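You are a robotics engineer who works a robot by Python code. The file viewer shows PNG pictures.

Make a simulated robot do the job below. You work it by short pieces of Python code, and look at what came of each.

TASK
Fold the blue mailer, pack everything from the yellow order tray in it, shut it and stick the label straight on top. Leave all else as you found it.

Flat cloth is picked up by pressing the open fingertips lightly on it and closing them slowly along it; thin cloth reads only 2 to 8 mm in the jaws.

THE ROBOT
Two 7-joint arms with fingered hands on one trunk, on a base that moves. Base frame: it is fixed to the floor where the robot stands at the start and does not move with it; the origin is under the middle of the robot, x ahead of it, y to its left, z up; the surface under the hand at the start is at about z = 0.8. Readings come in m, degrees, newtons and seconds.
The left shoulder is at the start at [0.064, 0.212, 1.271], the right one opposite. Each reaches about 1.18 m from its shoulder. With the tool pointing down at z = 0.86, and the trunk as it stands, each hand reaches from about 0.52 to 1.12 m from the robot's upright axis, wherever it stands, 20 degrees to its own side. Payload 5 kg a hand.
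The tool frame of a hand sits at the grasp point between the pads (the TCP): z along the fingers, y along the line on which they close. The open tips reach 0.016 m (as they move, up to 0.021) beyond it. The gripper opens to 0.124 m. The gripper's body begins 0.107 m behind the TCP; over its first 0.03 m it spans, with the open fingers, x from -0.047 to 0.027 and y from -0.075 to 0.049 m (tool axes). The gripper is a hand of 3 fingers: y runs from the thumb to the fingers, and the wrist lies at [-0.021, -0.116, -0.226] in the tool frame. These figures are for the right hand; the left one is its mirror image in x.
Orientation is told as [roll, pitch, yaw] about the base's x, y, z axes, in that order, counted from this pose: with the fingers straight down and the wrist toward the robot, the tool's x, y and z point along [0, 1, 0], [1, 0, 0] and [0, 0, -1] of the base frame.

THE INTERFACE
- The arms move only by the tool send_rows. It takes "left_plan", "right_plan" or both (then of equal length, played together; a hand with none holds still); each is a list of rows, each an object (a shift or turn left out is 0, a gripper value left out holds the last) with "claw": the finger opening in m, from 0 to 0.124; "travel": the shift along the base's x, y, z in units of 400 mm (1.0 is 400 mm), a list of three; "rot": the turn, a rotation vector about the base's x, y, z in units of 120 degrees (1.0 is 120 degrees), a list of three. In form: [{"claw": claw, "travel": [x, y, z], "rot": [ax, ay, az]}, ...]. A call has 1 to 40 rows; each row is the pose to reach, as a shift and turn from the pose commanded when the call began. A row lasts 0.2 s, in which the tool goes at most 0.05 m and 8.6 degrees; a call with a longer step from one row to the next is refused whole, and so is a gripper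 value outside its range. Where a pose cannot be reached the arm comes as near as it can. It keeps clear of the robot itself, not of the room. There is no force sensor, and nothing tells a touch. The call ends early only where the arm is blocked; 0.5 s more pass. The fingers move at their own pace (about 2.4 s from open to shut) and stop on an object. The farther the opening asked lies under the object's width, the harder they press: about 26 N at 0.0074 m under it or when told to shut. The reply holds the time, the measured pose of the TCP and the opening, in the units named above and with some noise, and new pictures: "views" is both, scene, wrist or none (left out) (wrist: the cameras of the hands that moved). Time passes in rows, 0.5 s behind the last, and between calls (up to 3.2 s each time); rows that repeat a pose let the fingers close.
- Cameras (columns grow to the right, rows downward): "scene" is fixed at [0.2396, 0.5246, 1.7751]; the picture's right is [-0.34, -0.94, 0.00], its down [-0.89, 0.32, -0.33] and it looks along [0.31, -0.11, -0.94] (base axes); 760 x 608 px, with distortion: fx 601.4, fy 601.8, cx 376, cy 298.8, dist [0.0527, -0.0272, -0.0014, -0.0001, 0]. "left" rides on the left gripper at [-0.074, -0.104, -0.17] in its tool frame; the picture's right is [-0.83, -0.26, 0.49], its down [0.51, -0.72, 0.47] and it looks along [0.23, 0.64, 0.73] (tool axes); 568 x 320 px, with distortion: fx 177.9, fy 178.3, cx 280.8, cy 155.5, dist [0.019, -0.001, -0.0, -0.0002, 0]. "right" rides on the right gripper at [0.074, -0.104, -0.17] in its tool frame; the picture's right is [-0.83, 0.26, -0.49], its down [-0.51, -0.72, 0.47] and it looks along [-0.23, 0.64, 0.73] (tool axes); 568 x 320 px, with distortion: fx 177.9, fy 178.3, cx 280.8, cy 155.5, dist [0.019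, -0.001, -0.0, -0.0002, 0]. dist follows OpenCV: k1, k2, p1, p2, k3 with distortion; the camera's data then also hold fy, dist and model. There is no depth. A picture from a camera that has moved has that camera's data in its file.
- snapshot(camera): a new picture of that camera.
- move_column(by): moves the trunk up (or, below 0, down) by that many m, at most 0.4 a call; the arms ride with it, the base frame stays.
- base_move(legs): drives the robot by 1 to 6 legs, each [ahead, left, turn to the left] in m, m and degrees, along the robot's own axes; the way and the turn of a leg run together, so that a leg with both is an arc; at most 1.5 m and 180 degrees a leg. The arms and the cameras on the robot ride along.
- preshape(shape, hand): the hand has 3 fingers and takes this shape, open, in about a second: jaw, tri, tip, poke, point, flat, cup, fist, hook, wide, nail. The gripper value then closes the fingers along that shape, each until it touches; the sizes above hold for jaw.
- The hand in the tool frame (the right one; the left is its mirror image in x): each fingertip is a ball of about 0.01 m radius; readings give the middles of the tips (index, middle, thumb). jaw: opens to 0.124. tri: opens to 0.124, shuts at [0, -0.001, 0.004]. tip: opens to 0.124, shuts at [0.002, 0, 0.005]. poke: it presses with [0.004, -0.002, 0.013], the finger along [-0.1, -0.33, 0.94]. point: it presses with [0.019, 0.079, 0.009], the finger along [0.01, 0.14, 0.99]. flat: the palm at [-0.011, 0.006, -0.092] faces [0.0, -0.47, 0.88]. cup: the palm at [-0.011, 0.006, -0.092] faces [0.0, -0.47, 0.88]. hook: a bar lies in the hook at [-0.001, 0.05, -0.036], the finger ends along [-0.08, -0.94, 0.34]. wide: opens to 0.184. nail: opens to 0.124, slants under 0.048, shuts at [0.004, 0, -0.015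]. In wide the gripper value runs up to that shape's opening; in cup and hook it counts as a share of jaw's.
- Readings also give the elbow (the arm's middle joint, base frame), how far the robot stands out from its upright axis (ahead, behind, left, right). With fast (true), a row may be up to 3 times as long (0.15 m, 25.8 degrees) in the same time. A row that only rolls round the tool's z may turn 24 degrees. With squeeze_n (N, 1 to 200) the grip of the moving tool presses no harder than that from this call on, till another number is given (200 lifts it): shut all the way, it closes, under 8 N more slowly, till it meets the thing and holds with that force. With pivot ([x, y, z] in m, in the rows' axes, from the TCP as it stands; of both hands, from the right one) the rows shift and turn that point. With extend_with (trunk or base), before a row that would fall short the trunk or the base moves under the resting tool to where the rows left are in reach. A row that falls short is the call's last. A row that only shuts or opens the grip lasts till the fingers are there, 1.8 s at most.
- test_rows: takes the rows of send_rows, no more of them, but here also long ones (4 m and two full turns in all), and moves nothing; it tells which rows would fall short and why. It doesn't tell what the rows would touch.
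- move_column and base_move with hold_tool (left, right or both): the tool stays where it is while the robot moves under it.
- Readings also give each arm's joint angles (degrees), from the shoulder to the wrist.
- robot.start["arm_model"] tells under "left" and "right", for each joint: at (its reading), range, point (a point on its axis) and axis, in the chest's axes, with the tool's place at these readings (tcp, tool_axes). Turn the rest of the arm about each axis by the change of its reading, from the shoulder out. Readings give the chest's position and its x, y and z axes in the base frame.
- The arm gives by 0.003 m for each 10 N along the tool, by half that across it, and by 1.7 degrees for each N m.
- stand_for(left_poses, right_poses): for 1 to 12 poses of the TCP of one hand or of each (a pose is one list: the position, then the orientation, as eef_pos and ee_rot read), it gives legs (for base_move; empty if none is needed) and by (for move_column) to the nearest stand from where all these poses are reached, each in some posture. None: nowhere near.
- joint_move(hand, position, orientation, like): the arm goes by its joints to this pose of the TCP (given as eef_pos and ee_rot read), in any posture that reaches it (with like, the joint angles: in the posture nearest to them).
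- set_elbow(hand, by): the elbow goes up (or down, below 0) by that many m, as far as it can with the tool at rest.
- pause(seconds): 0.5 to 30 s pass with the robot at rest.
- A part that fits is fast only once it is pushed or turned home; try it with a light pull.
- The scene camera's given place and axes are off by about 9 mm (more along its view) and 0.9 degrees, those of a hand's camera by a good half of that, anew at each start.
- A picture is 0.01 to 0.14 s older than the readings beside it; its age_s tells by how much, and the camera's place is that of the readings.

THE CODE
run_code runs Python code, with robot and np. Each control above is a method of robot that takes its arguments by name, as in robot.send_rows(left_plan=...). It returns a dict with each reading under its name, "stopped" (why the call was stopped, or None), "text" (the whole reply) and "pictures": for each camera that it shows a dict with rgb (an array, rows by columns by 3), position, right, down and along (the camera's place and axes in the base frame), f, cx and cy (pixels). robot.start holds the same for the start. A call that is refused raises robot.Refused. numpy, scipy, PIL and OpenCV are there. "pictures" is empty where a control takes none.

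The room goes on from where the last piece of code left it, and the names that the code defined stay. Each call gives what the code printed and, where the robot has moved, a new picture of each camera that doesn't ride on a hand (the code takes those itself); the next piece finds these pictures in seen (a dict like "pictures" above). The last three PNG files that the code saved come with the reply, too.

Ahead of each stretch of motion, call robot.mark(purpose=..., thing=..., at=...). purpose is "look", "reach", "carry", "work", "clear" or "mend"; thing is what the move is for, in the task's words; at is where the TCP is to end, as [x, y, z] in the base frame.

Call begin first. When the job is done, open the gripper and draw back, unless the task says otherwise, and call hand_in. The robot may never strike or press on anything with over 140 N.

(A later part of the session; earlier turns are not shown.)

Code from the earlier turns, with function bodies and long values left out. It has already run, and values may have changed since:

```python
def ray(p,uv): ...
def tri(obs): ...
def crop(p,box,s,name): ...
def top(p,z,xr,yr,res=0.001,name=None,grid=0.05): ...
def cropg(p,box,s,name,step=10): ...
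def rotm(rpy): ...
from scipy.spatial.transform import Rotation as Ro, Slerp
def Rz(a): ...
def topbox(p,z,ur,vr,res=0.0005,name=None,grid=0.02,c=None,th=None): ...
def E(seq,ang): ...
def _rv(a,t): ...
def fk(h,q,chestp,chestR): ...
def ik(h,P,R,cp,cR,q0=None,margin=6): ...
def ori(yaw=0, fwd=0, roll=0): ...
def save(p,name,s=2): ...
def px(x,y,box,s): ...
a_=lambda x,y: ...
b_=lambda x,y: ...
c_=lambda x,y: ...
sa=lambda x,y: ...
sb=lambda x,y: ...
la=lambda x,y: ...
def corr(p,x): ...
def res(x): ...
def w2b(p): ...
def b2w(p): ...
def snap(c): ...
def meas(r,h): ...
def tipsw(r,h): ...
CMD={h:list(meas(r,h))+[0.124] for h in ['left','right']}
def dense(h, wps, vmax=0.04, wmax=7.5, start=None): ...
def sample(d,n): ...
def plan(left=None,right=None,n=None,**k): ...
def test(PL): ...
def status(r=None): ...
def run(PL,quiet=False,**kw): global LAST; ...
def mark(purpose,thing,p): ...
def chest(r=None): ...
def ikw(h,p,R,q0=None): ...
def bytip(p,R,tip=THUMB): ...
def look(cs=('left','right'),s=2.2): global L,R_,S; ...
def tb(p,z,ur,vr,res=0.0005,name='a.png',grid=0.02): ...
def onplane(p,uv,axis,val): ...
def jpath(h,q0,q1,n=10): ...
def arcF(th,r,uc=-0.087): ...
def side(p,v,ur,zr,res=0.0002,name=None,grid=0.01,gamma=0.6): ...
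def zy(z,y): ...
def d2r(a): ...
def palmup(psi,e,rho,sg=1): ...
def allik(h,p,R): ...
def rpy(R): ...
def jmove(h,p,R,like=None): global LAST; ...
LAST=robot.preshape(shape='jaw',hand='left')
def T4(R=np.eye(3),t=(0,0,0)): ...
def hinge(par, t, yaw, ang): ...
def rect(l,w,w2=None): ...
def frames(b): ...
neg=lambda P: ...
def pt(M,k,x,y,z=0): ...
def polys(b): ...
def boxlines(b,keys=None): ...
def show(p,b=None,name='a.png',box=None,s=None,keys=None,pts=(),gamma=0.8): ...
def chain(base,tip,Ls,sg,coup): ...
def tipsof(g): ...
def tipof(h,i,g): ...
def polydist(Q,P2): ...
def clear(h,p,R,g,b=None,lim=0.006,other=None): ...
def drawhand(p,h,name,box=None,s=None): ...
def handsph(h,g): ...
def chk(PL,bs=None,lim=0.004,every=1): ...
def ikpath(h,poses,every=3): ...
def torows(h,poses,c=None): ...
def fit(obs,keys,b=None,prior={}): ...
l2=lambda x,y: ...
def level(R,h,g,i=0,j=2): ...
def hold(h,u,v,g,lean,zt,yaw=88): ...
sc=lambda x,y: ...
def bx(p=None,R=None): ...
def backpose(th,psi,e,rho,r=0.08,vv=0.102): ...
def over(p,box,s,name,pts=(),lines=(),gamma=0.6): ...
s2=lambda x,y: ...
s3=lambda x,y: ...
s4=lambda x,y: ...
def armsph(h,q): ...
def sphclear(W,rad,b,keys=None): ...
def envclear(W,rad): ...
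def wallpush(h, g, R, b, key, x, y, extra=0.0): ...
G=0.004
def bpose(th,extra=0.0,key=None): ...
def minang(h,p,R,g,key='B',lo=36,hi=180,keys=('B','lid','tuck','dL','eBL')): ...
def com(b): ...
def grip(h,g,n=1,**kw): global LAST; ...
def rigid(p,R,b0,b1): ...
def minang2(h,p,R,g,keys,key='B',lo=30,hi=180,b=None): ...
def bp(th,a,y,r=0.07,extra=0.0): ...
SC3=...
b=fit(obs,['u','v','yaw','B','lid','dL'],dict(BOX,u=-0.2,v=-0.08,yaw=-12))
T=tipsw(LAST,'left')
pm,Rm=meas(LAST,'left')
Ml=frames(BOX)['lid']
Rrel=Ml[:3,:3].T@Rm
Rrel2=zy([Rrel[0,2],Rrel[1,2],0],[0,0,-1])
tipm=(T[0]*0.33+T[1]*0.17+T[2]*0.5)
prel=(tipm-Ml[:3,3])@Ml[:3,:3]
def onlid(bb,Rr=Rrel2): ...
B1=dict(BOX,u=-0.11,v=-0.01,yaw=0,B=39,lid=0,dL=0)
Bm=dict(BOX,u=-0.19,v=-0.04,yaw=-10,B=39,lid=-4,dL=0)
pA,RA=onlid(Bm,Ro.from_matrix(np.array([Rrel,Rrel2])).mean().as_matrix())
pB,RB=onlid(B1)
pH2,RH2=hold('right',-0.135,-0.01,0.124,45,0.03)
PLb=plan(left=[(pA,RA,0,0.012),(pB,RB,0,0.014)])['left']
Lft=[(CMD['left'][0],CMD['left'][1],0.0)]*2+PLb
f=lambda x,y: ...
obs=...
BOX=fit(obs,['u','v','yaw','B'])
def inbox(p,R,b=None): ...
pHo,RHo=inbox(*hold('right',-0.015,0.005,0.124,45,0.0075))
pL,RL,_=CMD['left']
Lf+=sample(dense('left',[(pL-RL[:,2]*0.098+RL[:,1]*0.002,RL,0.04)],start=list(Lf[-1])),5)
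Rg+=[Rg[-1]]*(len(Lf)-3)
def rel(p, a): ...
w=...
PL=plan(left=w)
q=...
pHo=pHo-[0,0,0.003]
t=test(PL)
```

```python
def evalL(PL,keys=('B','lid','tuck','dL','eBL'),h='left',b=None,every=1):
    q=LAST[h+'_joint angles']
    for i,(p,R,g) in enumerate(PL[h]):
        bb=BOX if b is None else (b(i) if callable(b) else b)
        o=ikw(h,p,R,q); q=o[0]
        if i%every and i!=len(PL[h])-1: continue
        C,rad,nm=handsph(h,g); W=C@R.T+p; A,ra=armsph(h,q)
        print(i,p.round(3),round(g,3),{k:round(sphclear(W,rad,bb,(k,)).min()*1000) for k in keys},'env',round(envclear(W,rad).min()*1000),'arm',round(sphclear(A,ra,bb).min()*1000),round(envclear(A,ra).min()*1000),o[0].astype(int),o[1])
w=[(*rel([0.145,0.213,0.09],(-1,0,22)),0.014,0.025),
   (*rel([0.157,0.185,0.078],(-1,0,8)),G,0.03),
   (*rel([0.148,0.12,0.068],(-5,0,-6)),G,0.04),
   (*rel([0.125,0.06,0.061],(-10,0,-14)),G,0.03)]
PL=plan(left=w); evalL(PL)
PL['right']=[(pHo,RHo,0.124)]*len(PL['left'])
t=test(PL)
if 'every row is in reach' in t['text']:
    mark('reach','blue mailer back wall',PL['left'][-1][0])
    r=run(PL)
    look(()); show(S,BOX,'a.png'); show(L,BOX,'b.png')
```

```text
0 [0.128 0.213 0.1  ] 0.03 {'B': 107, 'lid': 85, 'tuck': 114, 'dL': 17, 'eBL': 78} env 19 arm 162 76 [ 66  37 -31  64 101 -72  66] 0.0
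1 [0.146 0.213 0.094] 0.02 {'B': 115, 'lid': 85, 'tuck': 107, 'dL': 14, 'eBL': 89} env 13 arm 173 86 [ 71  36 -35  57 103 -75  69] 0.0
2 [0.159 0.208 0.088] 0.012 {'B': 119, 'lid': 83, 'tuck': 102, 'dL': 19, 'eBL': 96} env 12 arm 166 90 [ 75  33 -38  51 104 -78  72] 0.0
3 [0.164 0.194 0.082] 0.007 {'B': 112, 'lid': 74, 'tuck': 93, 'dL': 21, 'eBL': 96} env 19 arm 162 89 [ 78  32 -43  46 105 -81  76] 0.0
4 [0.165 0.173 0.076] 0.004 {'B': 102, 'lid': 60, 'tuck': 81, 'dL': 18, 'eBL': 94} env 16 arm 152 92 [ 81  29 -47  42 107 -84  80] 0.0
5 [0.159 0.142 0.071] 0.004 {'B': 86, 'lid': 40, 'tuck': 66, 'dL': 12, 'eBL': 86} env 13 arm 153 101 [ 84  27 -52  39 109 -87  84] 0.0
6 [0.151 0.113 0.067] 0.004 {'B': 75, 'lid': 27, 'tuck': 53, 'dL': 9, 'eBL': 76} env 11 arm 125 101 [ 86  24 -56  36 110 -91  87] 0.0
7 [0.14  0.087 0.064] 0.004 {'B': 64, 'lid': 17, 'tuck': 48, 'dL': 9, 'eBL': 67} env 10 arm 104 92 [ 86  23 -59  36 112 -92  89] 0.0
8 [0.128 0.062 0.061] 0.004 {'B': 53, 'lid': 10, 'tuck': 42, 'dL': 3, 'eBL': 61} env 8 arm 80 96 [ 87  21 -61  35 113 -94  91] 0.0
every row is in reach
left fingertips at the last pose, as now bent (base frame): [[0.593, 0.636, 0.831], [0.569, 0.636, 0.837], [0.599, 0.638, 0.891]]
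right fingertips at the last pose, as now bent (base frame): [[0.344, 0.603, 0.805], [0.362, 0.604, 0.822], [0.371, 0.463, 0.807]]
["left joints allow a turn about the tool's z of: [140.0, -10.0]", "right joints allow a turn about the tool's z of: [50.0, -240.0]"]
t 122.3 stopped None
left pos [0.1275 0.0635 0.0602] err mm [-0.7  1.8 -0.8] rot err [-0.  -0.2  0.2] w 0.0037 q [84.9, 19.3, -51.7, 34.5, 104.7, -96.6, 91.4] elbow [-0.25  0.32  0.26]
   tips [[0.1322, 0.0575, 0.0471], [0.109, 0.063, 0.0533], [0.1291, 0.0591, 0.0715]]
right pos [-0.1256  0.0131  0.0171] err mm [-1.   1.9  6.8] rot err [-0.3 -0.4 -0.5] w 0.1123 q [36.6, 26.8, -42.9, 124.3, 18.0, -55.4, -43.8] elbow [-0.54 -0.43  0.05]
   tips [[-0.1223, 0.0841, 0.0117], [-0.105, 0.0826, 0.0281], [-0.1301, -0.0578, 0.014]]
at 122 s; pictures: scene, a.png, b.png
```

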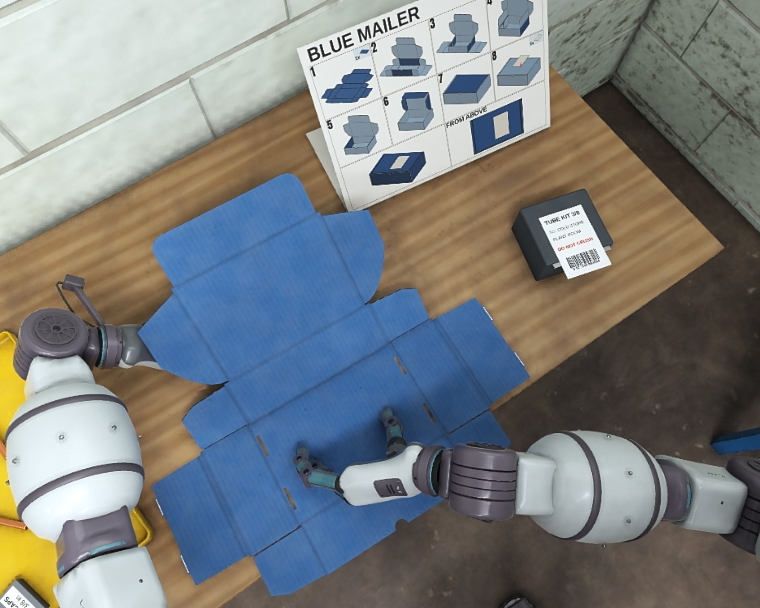

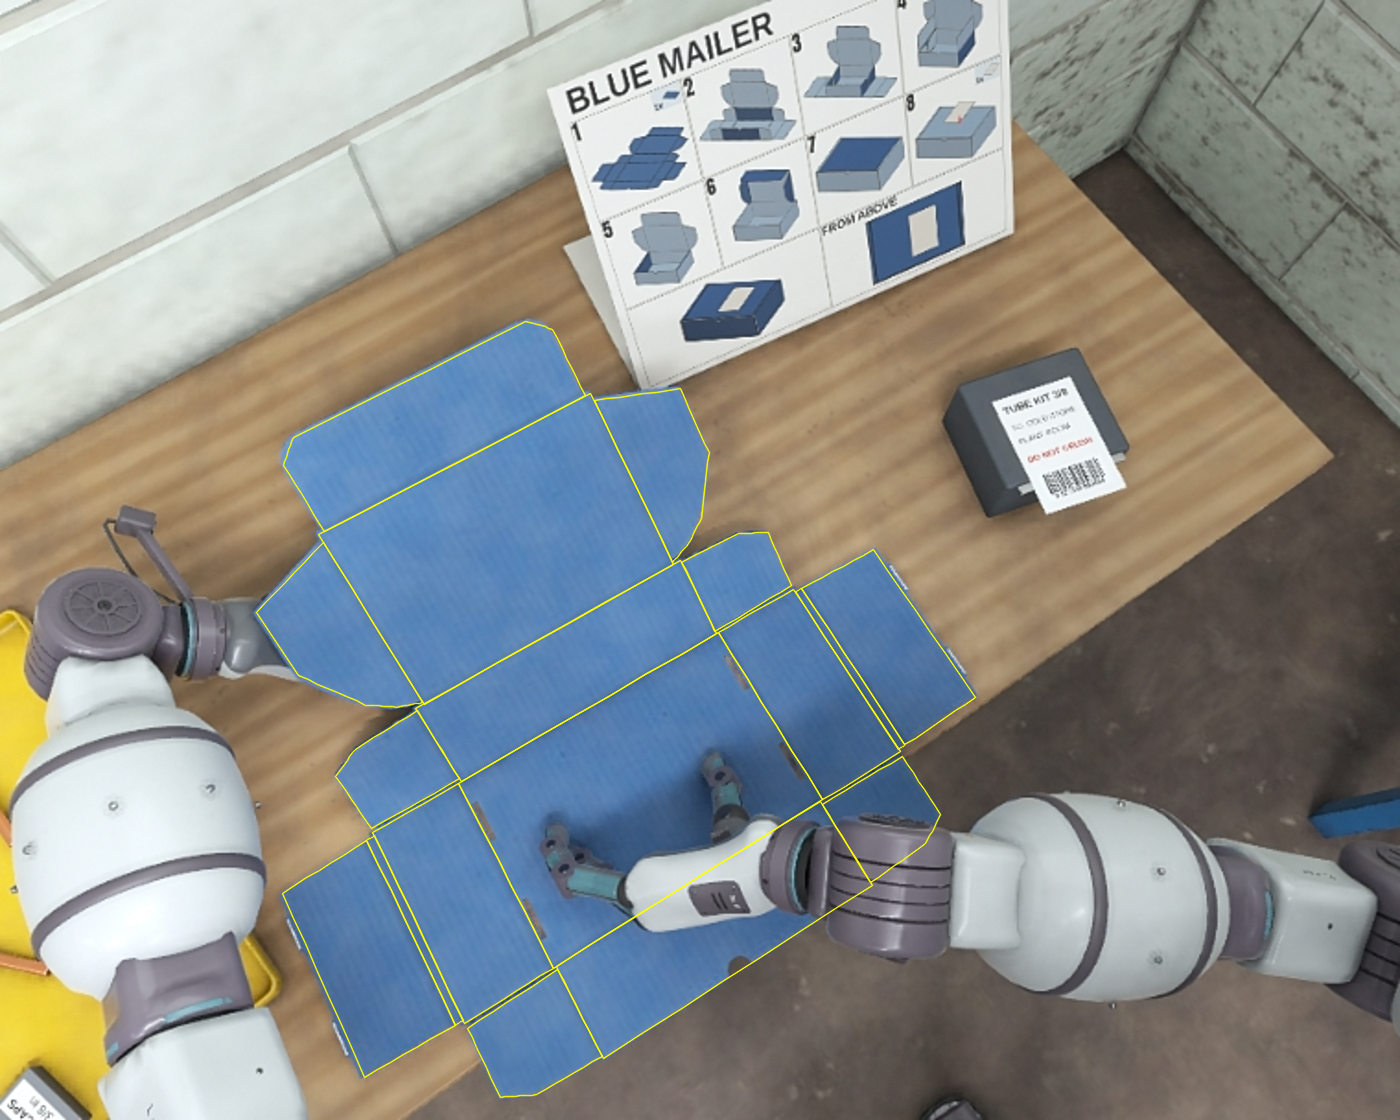

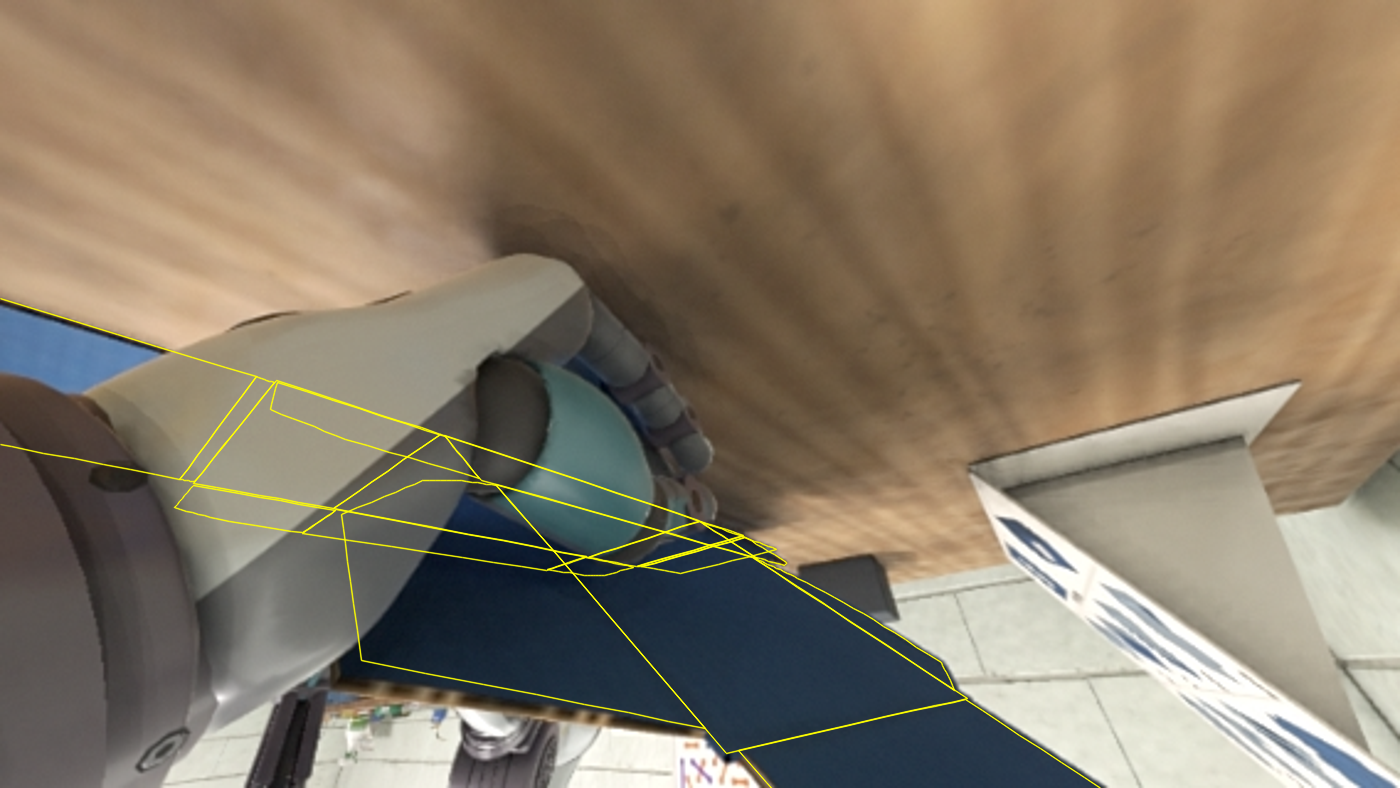

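```python
w=[(*rel([0.09,0.035,0.061],(-16,0,-15)),G,0.02),(*bp(60,SC3[60],0.025),G,0.016),(*bp(80,SC3[80],0.025),G,0.012),(*bp(100,SC3[100],0.025),G,0.010)]
PL=plan(left=w); evalL(PL,every=3)
t=test(PL)
if 'every row is in reach' in t['text']:
    mark('work','blue mailer back wall',PL['left'][-1][0])
    r=run(PL)
    look(()); show(S,dict(BOX,B=100),'a.png'); show(L,dict(BOX,B=100),'b.png'); show(R_,dict(BOX,B=100),'c.png')
```

```text
0 [0.112 0.051 0.061] 0.004 {'B': 38, 'lid': 0, 'tuck': 46, 'dL': -11, 'eBL': 50} env 8 arm 63 101 [ 87  21 -64  38 115 -94  91] 0.0
3 [0.065 0.029 0.062] 0.004 {'B': -6, 'lid': -20, 'tuck': 43, 'dL': -27, 'eBL': 15} env 9 arm 63 103 [ 86  25 -68  49 118 -93  93] 0.0
6 [0.028 0.021 0.073] 0.004 {'B': -16, 'lid': -16, 'tuck': 32, 'dL': -18, 'eBL': -11} env 17 arm 100 105 [ 82  32 -65  65 115 -84  92] 0.0
9 [-0.001  0.022  0.086] 0.004 {'B': -6, 'lid': -13, 'tuck': 84, 'dL': -3, 'eBL': 5} env 28 arm 142 109 [ 77  38 -61  79 108 -75  87] 0.0
10 [-0.01   0.022  0.088] 0.004 {'B': -1, 'lid': -3, 'tuck': 101, 'dL': 5, 'eBL': 11} env 32 arm 155 120 [ 77  39 -61  83 106 -73  86] 0.0
every row is in reach
left fingertips at the last pose, as now bent (base frame): [[0.477, 0.563, 0.878], [0.453, 0.569, 0.873], [0.463, 0.564, 0.899]]
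["left joints allow a turn about the tool's z of: [160.0, -80.0]"]
t 127.0 stopped None
left pos [-0.0104  0.0268  0.0858] err mm [-0.   4.5 -2.1] rot err [-1.5  0.3 -0.4] w 0.0042 q [70.2, 36.1, -49.4, 82.1, 100.3, -79.8, 86.0] elbow [-0.35  0.45  0.21]
   tips [[-0.0018, 0.0185, 0.0765], [-0.0218, 0.0292, 0.0698], [-0.016, 0.0233, 0.0982]]
right pos [-0.1252  0.011   0.0172] err mm [-0.6 -0.1  6.9] rot err [-0.5 -0.5 -0.7] w 0.1138 q [36.6, 26.8, -42.7, 124.4, 17.9, -55.4, -43.7] elbow [-0.54 -0.43  0.05]
   tips [[-0.121, 0.0824, 0.013], [-0.1043, 0.0805, 0.0279], [-0.1291, -0.0609, 0.0148]]
at 127 s; pictures: scene, a.png, b.png, c.png
```

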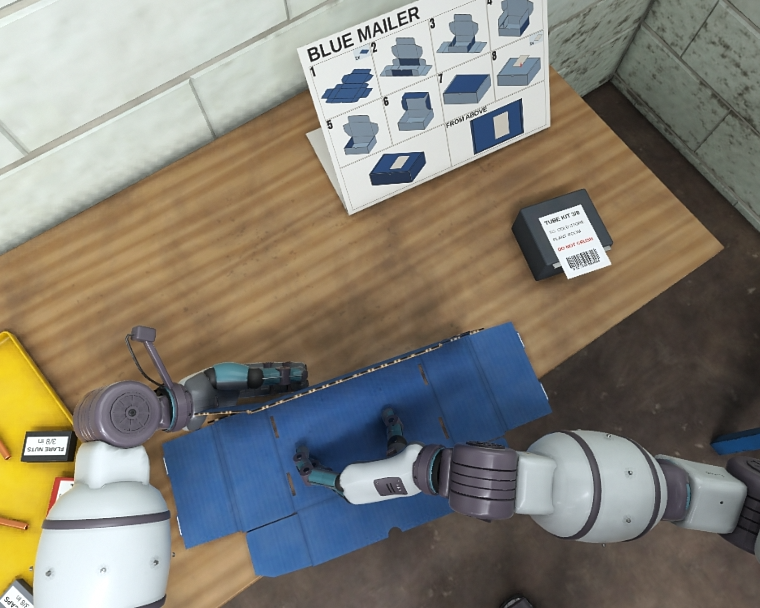

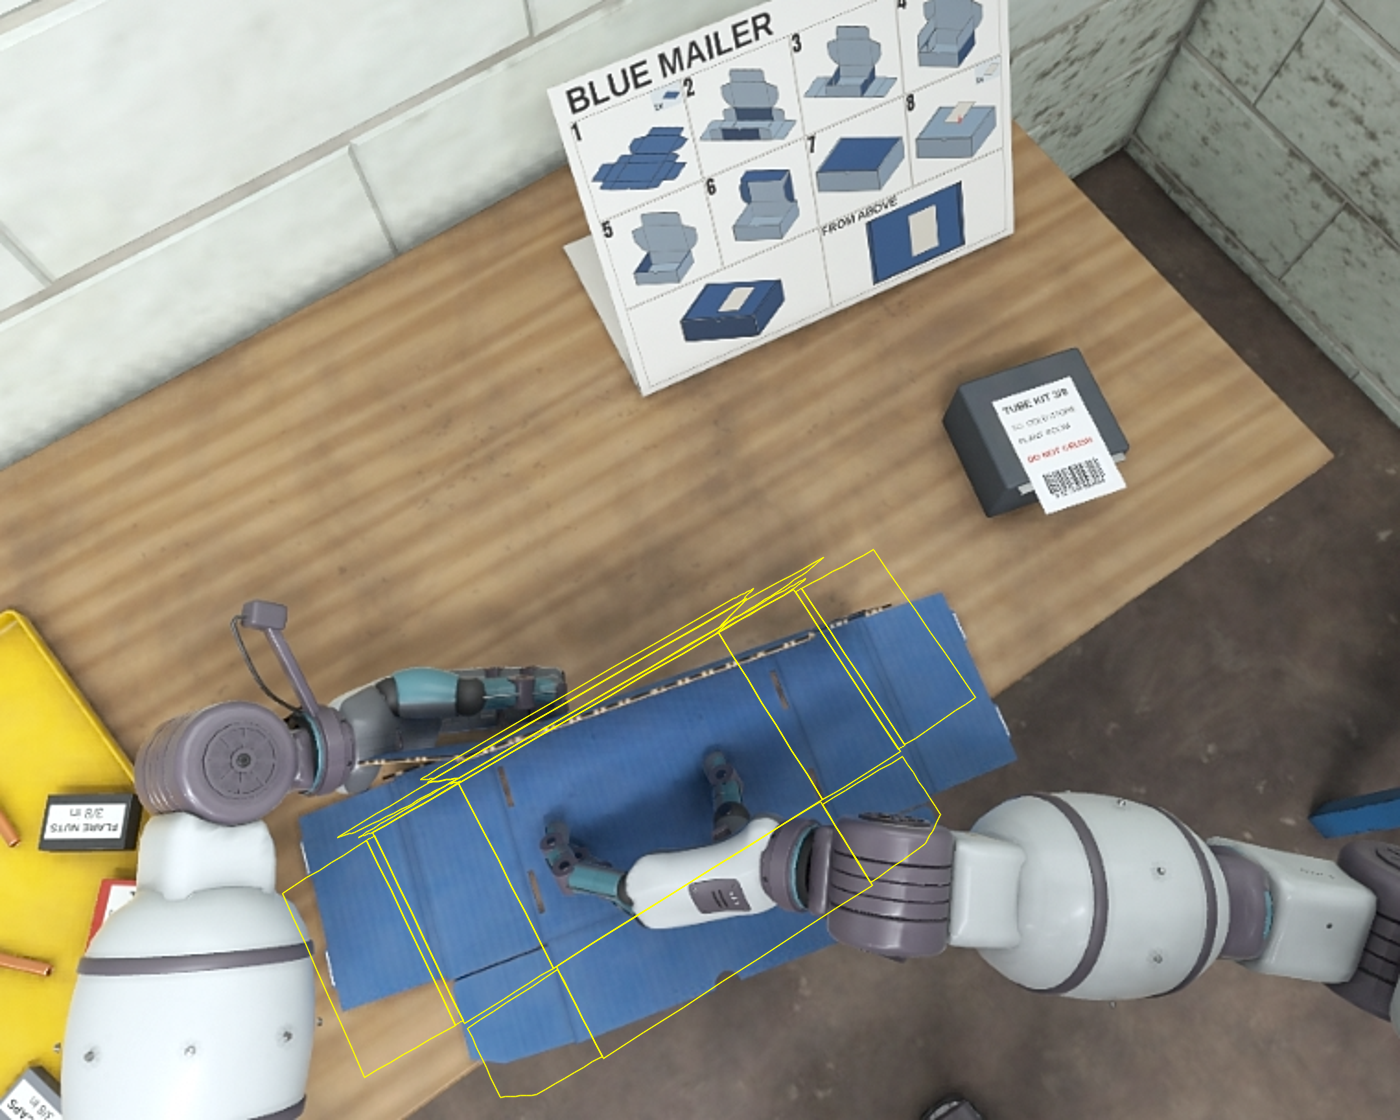

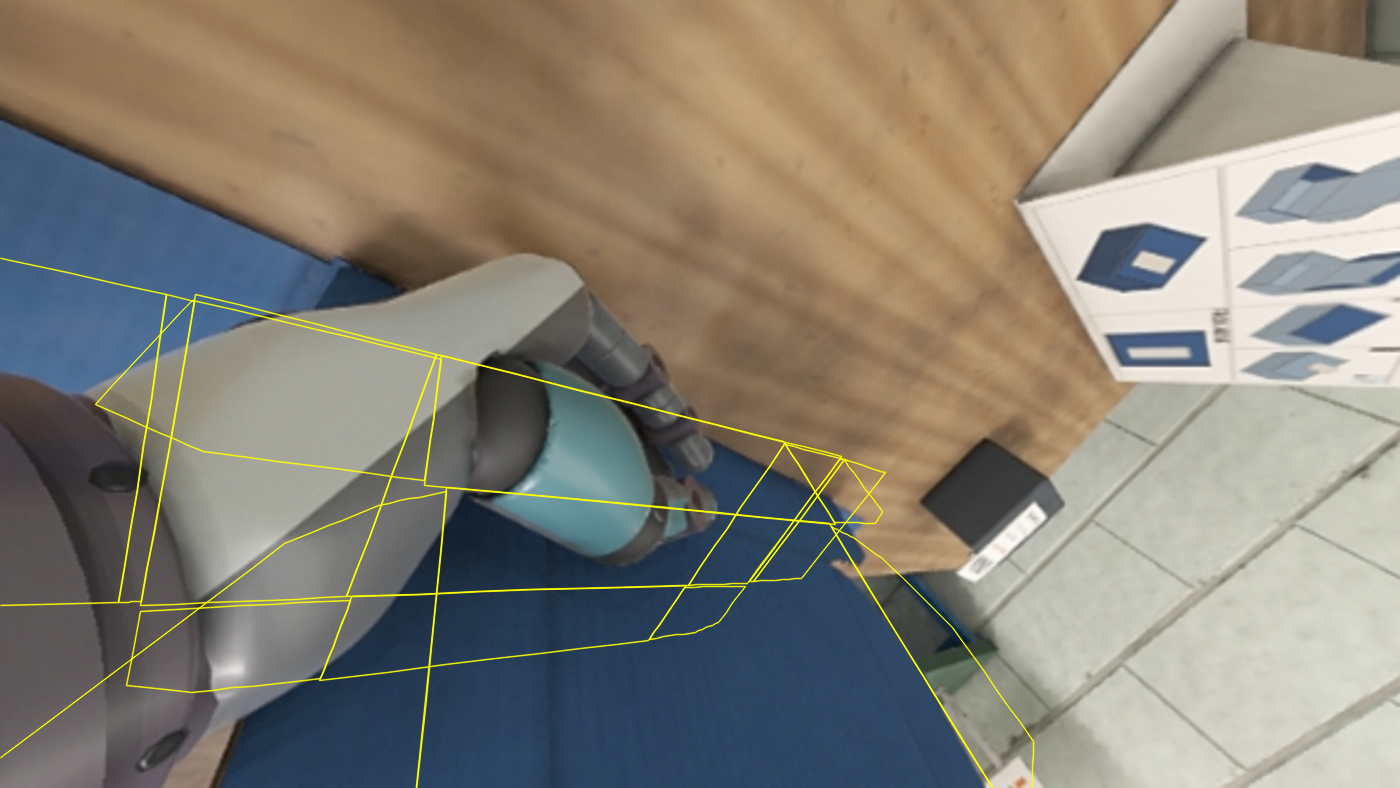

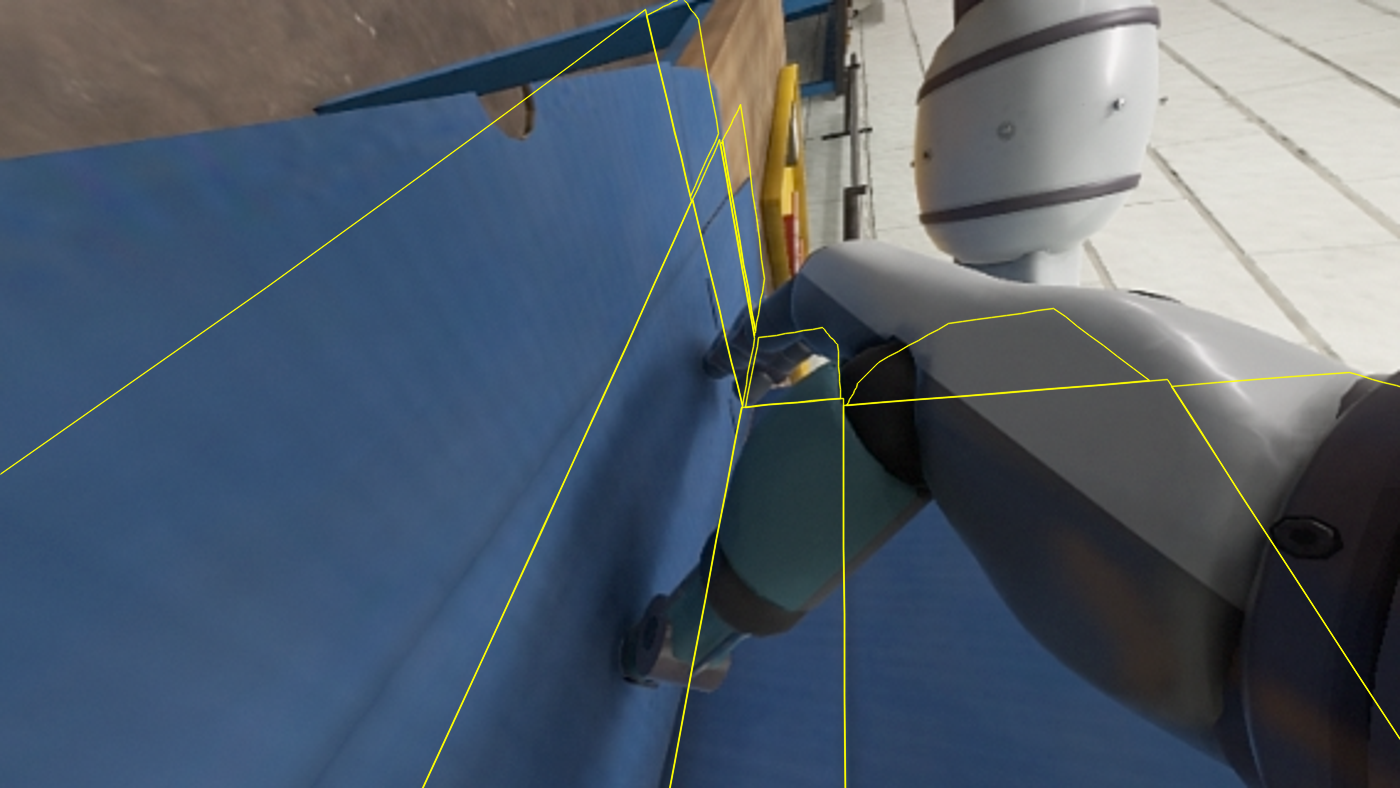

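```python
cropg(S,(150,300,570,590),3.2,'a.png',10)
cropg(S,(150,340,330,450),7,'b.png',10)
save(L,'c.png',2.2)
```

```text
at 127 s; pictures: a.png, b.png, c.png
```

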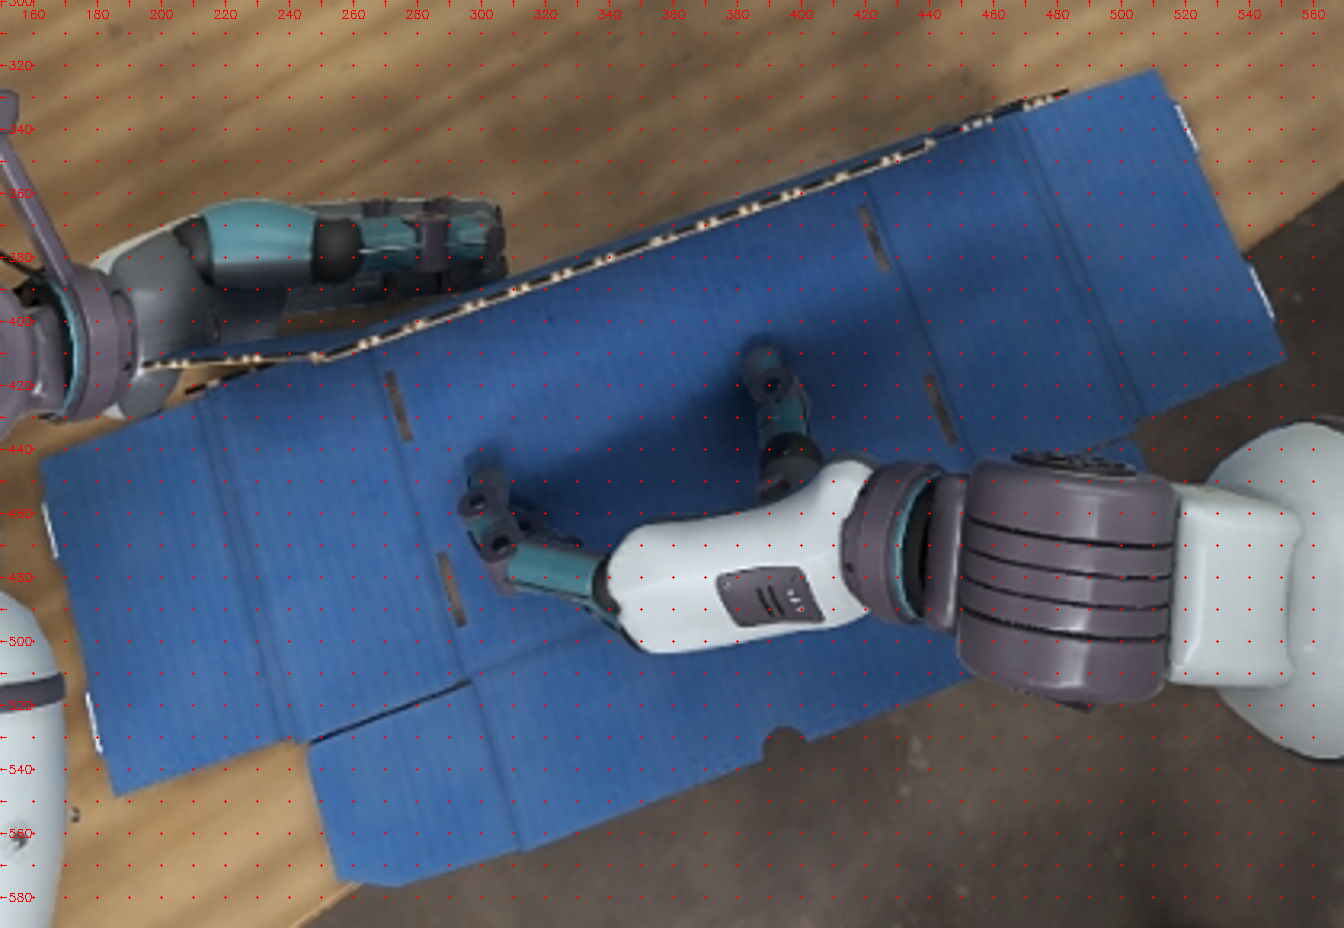

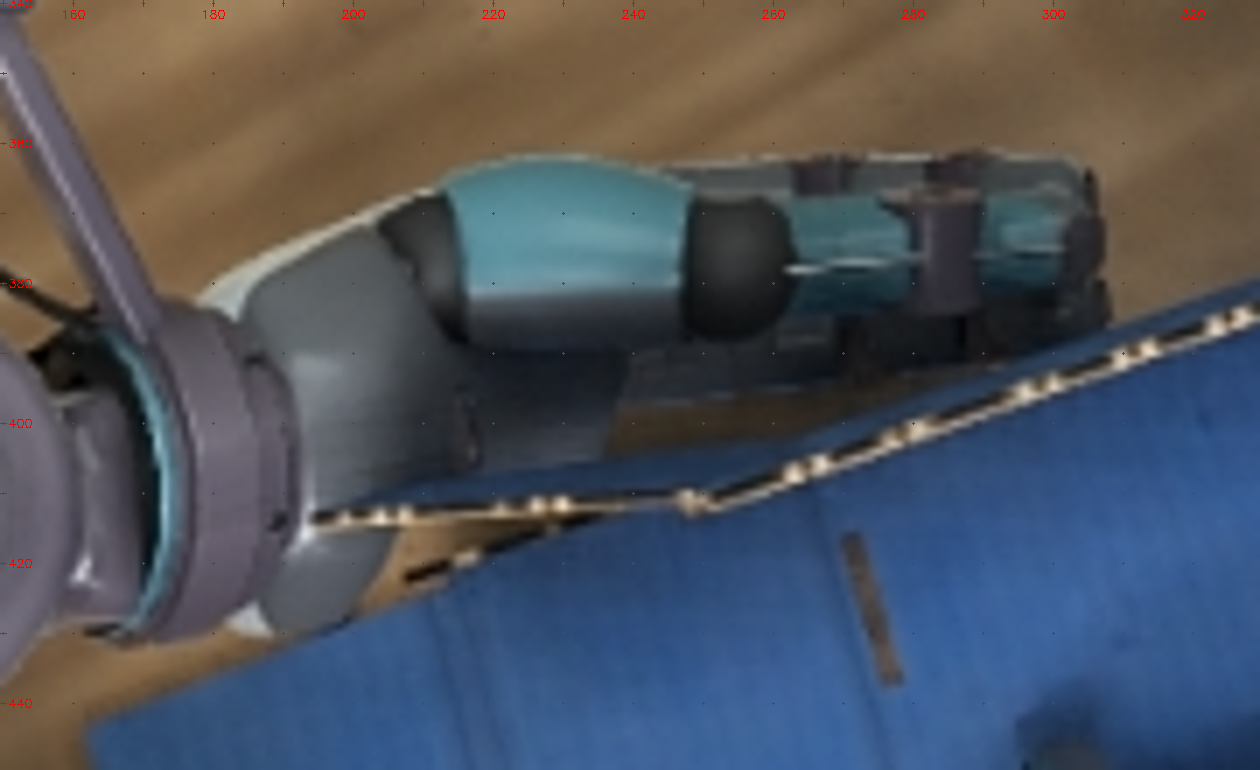

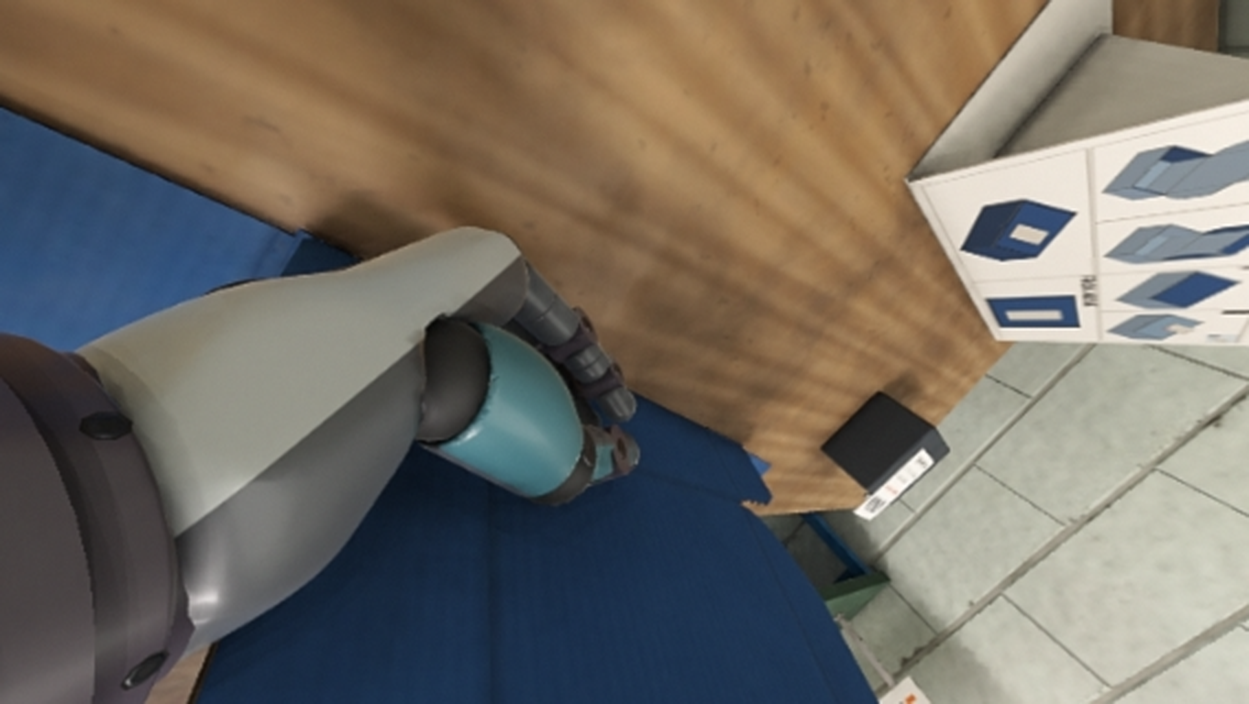

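```python
f=lambda x,y:px(x,y,(150,300),3.2)
obs=[(S,('iR',0.078,0.081),f(1158,70)),(S,('iR',0.078,-0.081),f(1286,358)),(S,('iL',0.078,-0.081),f(40,462)),(S,('iL',0.078,0.081),f(115,796)),(S,('base',-0.087,0.132),f(470,682)),
(S,('tuck',0.075,-0.1),f(925,146)),(S,('tuck',0.075,0.1),f(345,352)),(S,('dL',0.071,-0.075),f(143,366)),(S,('dR',0.071,0.137),f(1067,92)),(S,('eBL',0.083,-0.062),f(186,391))]
b=fit(obs,['u','v','yaw','B','lid','dL'],dict(BOX,B=100,yaw=-12))
show(S,b,'a.png',(150,300,570,590))
drawhand(S,'left','b.png',(120,310,330,450))
show(R_,b,'c.png')
M=frames(b); T=tipsw(LAST,'left'); print(((T-M['B'][:3,3])@M['B'][:3,:3]).round(4))
pm,Rm=meas(LAST,'left')
for q_ in [(0.071,-0.075),(0.071,-0.137),(0.04,-0.025)]: print(((pt(M,'dL',*q_)-pm)@Rm).round(3))
```

```text
{'u': -0.1187, 'v': -0.0108, 'yaw': -14.4, 'B': 98.4, 'lid': 5.8, 'dL': -10.5} res [ 2.7  2.   0.9  1.7  1.2  8.9  3.  10.6  1.6  1.2]
[[ 0.072   0.0575 -0.0298]
 [ 0.0685  0.0629 -0.007 ]
 [ 0.0955  0.0585 -0.0182]]
[ 0.035 -0.067 -0.128]
[ 0.035 -0.129 -0.132]
[ 0.035 -0.019 -0.094]
at 127 s; pictures: a.png, b.png, c.png
```

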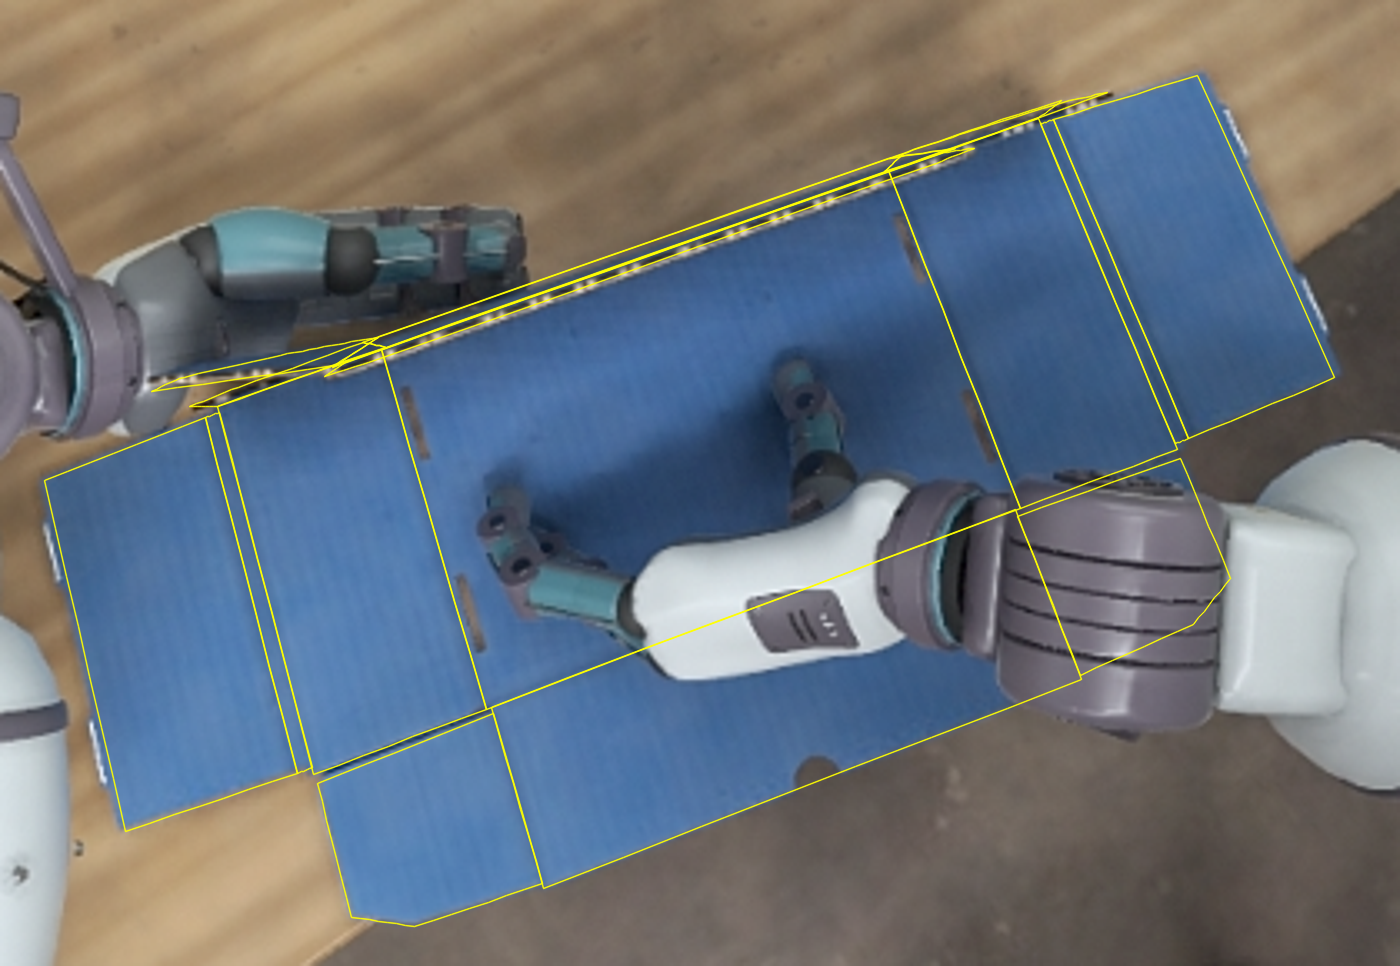

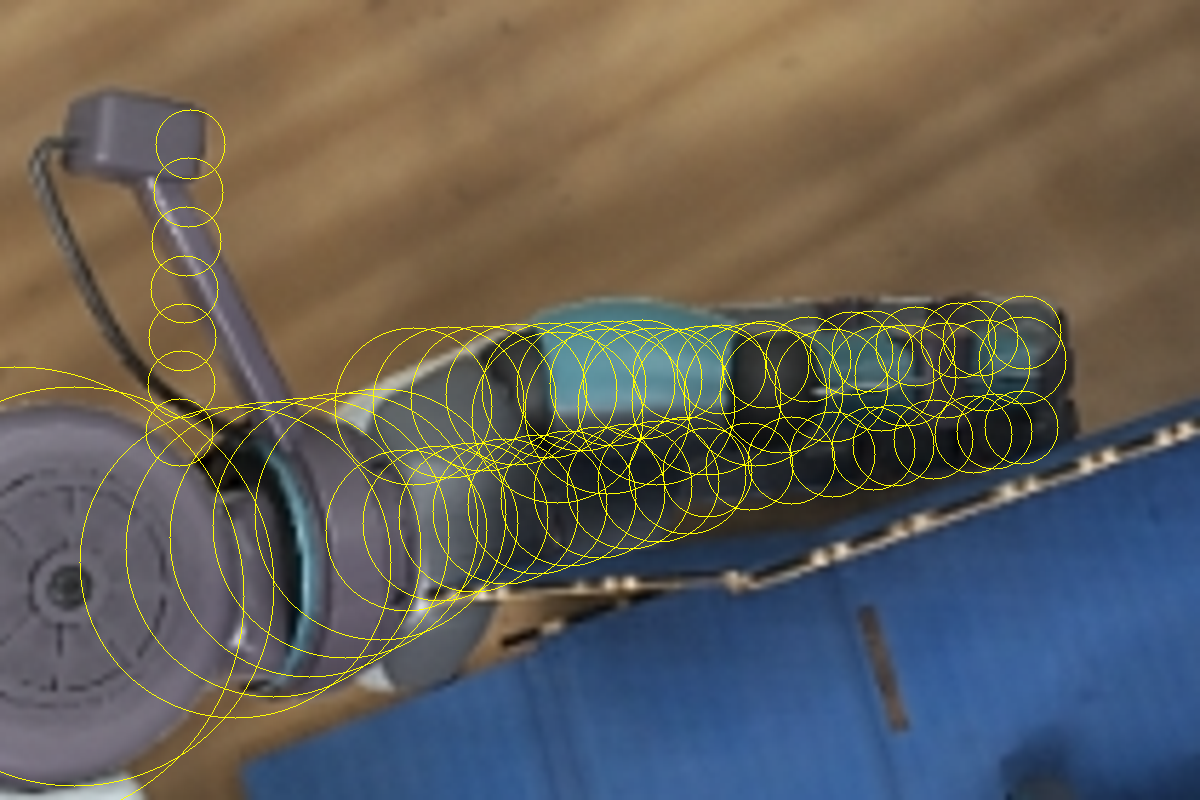

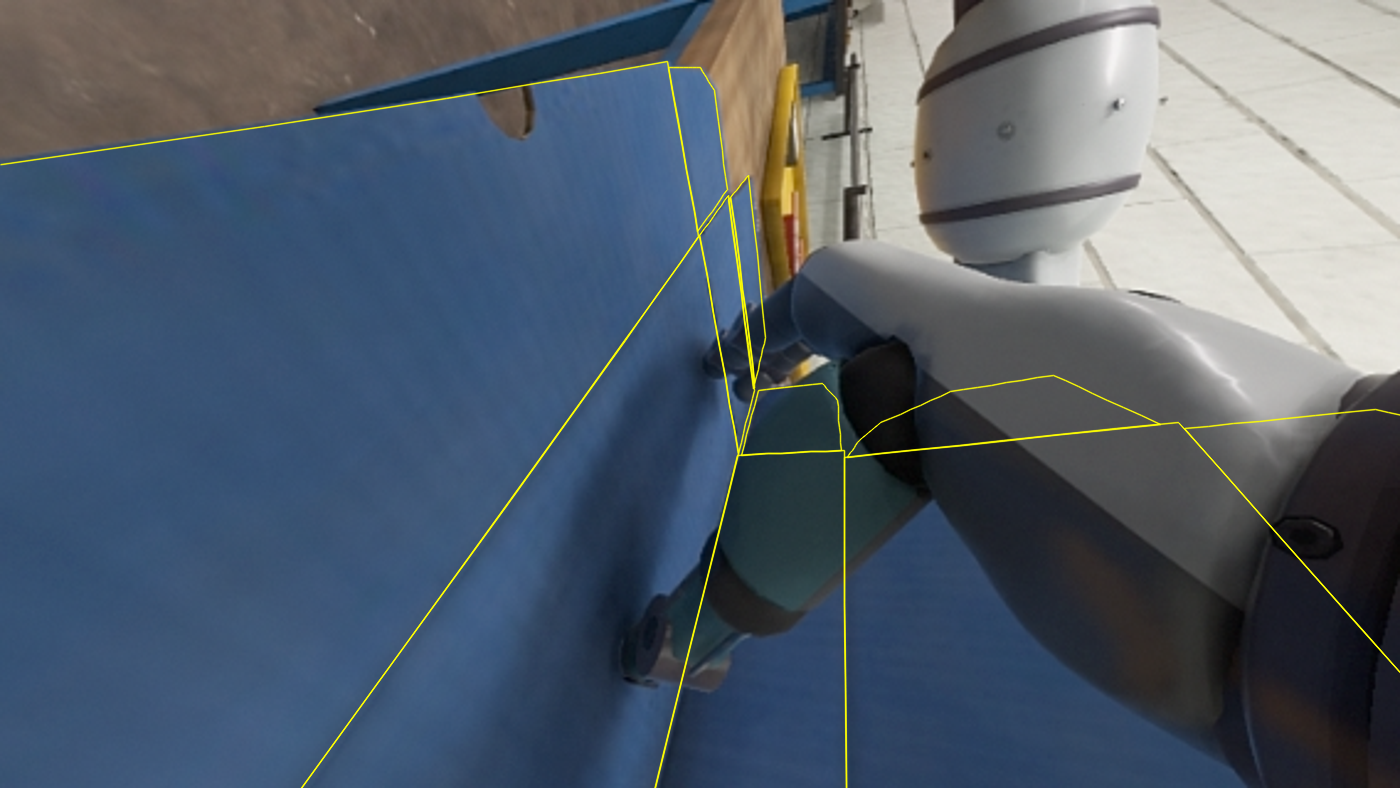

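```python
BOX=dict(b,lid=0,dL=0,B=100)
_handsph0=handsph
_hc2={}
def handsph(h,g):
    key=(h,round(g,3))
    if key not in _hc2:
        C,r_,nm=_handsph0(h,g); ex=np.array([[-0.025,-0.02,-0.14],[-0.025,-0.045,-0.145],[-0.02,0.005,-0.125],[-0.018,0.025,-0.105]]); er=[0.028,0.03,0.024,0.02]
        if h=='left': ex=ex*[-1,1,1]
        _hc2[key]=(np.r_[C,ex],np.r_[r_,er],list(nm)+['heel']*4)
    return _hc2[key]
SC4={100:(-34,12,15),120:(-30,22,25),135:(-25,30,30),150:(-18,38,35),160:(-14,42,36),172:(-8,48,36)}
q=LAST['left_joint angles']
for th,a in SC4.items():
    p,R=bp(th,a,0.045); o=ikw('left',p,R,q); q=o[0]
    C,rad,nm=handsph('left',G); W=C@R.T+p; A,ra=armsph('left',q); bb=dict(BOX,B=th)
    print(th,p.round(3),{k:round(sphclear(W,rad,bb,(k,)).min()*1000) for k in ['B','lid','dL','eBL']},'env',envclear(W,rad).min().round(3),'arm',sphclear(A,ra,bb).min().round(3),o[0],o[1],o[3])
# right hand: lean about the line through its two tips
def leanR(p,R,deg):
    t0=p+R@tipof('right',0,0.124); t2=p+R@tipof('right',2,0.124); ax=(t0-t2)/np.linalg.norm(t0-t2); D=Ro.from_rotvec(-ax*np.radians(deg)).as_matrix()
    return t2+D@(p-t2),D@R
for d in [0,8,12,15,17]:
    p,R=leanR(pHo,RHo,d); C,rad,nm=handsph('right',0.124); W=C@R.T+p+[0,0,0.006]; o=ikw('right',p,R); A,ra=armsph('right',o[0])
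    mx=[next((th for th in range(100,180) if sphclear(W_,r_,dict(BOX,B=th),('B','lid','tuck','dR','eBR')).min()<0),180) for W_,r_ in [(W,rad),(A,ra)]]
    low={n_:round(min((W[i,2]-rad[i]) for i in range(len(nm)) if nm[i]==n_)*1000) for n_ in set(nm)}
    print(d,R[:,2].round(2),'max wall',mx,low,o[0],o[1])
```

```text
100 [-0.014  0.003  0.088] {'B': 1, 'lid': 4, 'dL': 49, 'eBL': 45} env 0.035 arm 0.015 [ 90.  31. -76.  70. 113. -85.  67.] 0.0 [-0.26  0.41  0.3 ]
120 [-0.041  0.009  0.085] {'B': 1, 'lid': 4, 'dL': 51, 'eBL': 41} env 0.039 arm 0.052 [ 87.  39. -73.  86. 102. -75.  71.] 0.0 [-0.3   0.46  0.3 ]
135 [-0.06   0.012  0.077] {'B': 1, 'lid': 4, 'dL': 48, 'eBL': 39} env 0.039 arm 0.072 [ 84.  43. -72.  96.  92. -68.  77.] 0.0 [-0.33  0.49  0.29]
150 [-0.076  0.015  0.064] {'B': 1, 'lid': 4, 'dL': 47, 'eBL': 38} env 0.03 arm 0.098 [ 80.  46. -71. 106.  77. -63.  84.] 0.0 [-0.36  0.51  0.28]
160 [-0.083  0.016  0.053] {'B': 1, 'lid': 4, 'dL': 46, 'eBL': 37} env 0.021 arm 0.131 [ 78.  47. -69. 109.  68. -63.  89.] 0.0 [-0.37  0.52  0.27]
172 [-0.09   0.016  0.039] {'B': 1, 'lid': 4, 'dL': 46, 'eBL': 37} env 0.01 arm 0.155 [ 74.  47. -68. 114.  56. -65.  95.] 0.0 [-0.38  0.52  0.25]
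0 [ 0.71 -0.02 -0.71] max wall [130, 180] {'index': 1, 'wrist': 129, 'thumb': -2, 'cam': 66, 'palm': 62, 'heel': 84, 'middle': 18} [ 47.  35. -56. 124.  16. -50. -29.] 0.0
8 [ 0.8  -0.03 -0.6 ] max wall [136, 180] {'index': 1, 'wrist': 109, 'thumb': -3, 'cam': 40, 'palm': 52, 'heel': 75, 'middle': 20} [ 40.  34. -52. 124.   6. -46. -33.] 0.0
12 [ 0.84 -0.03 -0.54] max wall [140, 180] {'index': 1, 'wrist': 96, 'thumb': -3, 'cam': 27, 'palm': 46, 'heel': 70, 'middle': 21} [ 38.  33. -52. 124.   2. -43. -34.] 0.0
15 [ 0.87 -0.03 -0.5 ] max wall [142, 180] {'index': 1, 'wrist': 87, 'thumb': -3, 'cam': 17, 'palm': 42, 'heel': 66, 'middle': 22} [ 36.  33. -51. 124.  -2. -41. -34.] 0.0
17 [ 0.88 -0.03 -0.47] max wall [144, 180] {'index': 1, 'wrist': 80, 'thumb': -3, 'cam': 10, 'palm': 39, 'heel': 63, 'middle': 22} [ 35.  33. -51. 124.  -5. -39. -34.] 0.0
at 127 s; pictures: none, as the robot has not moved
```

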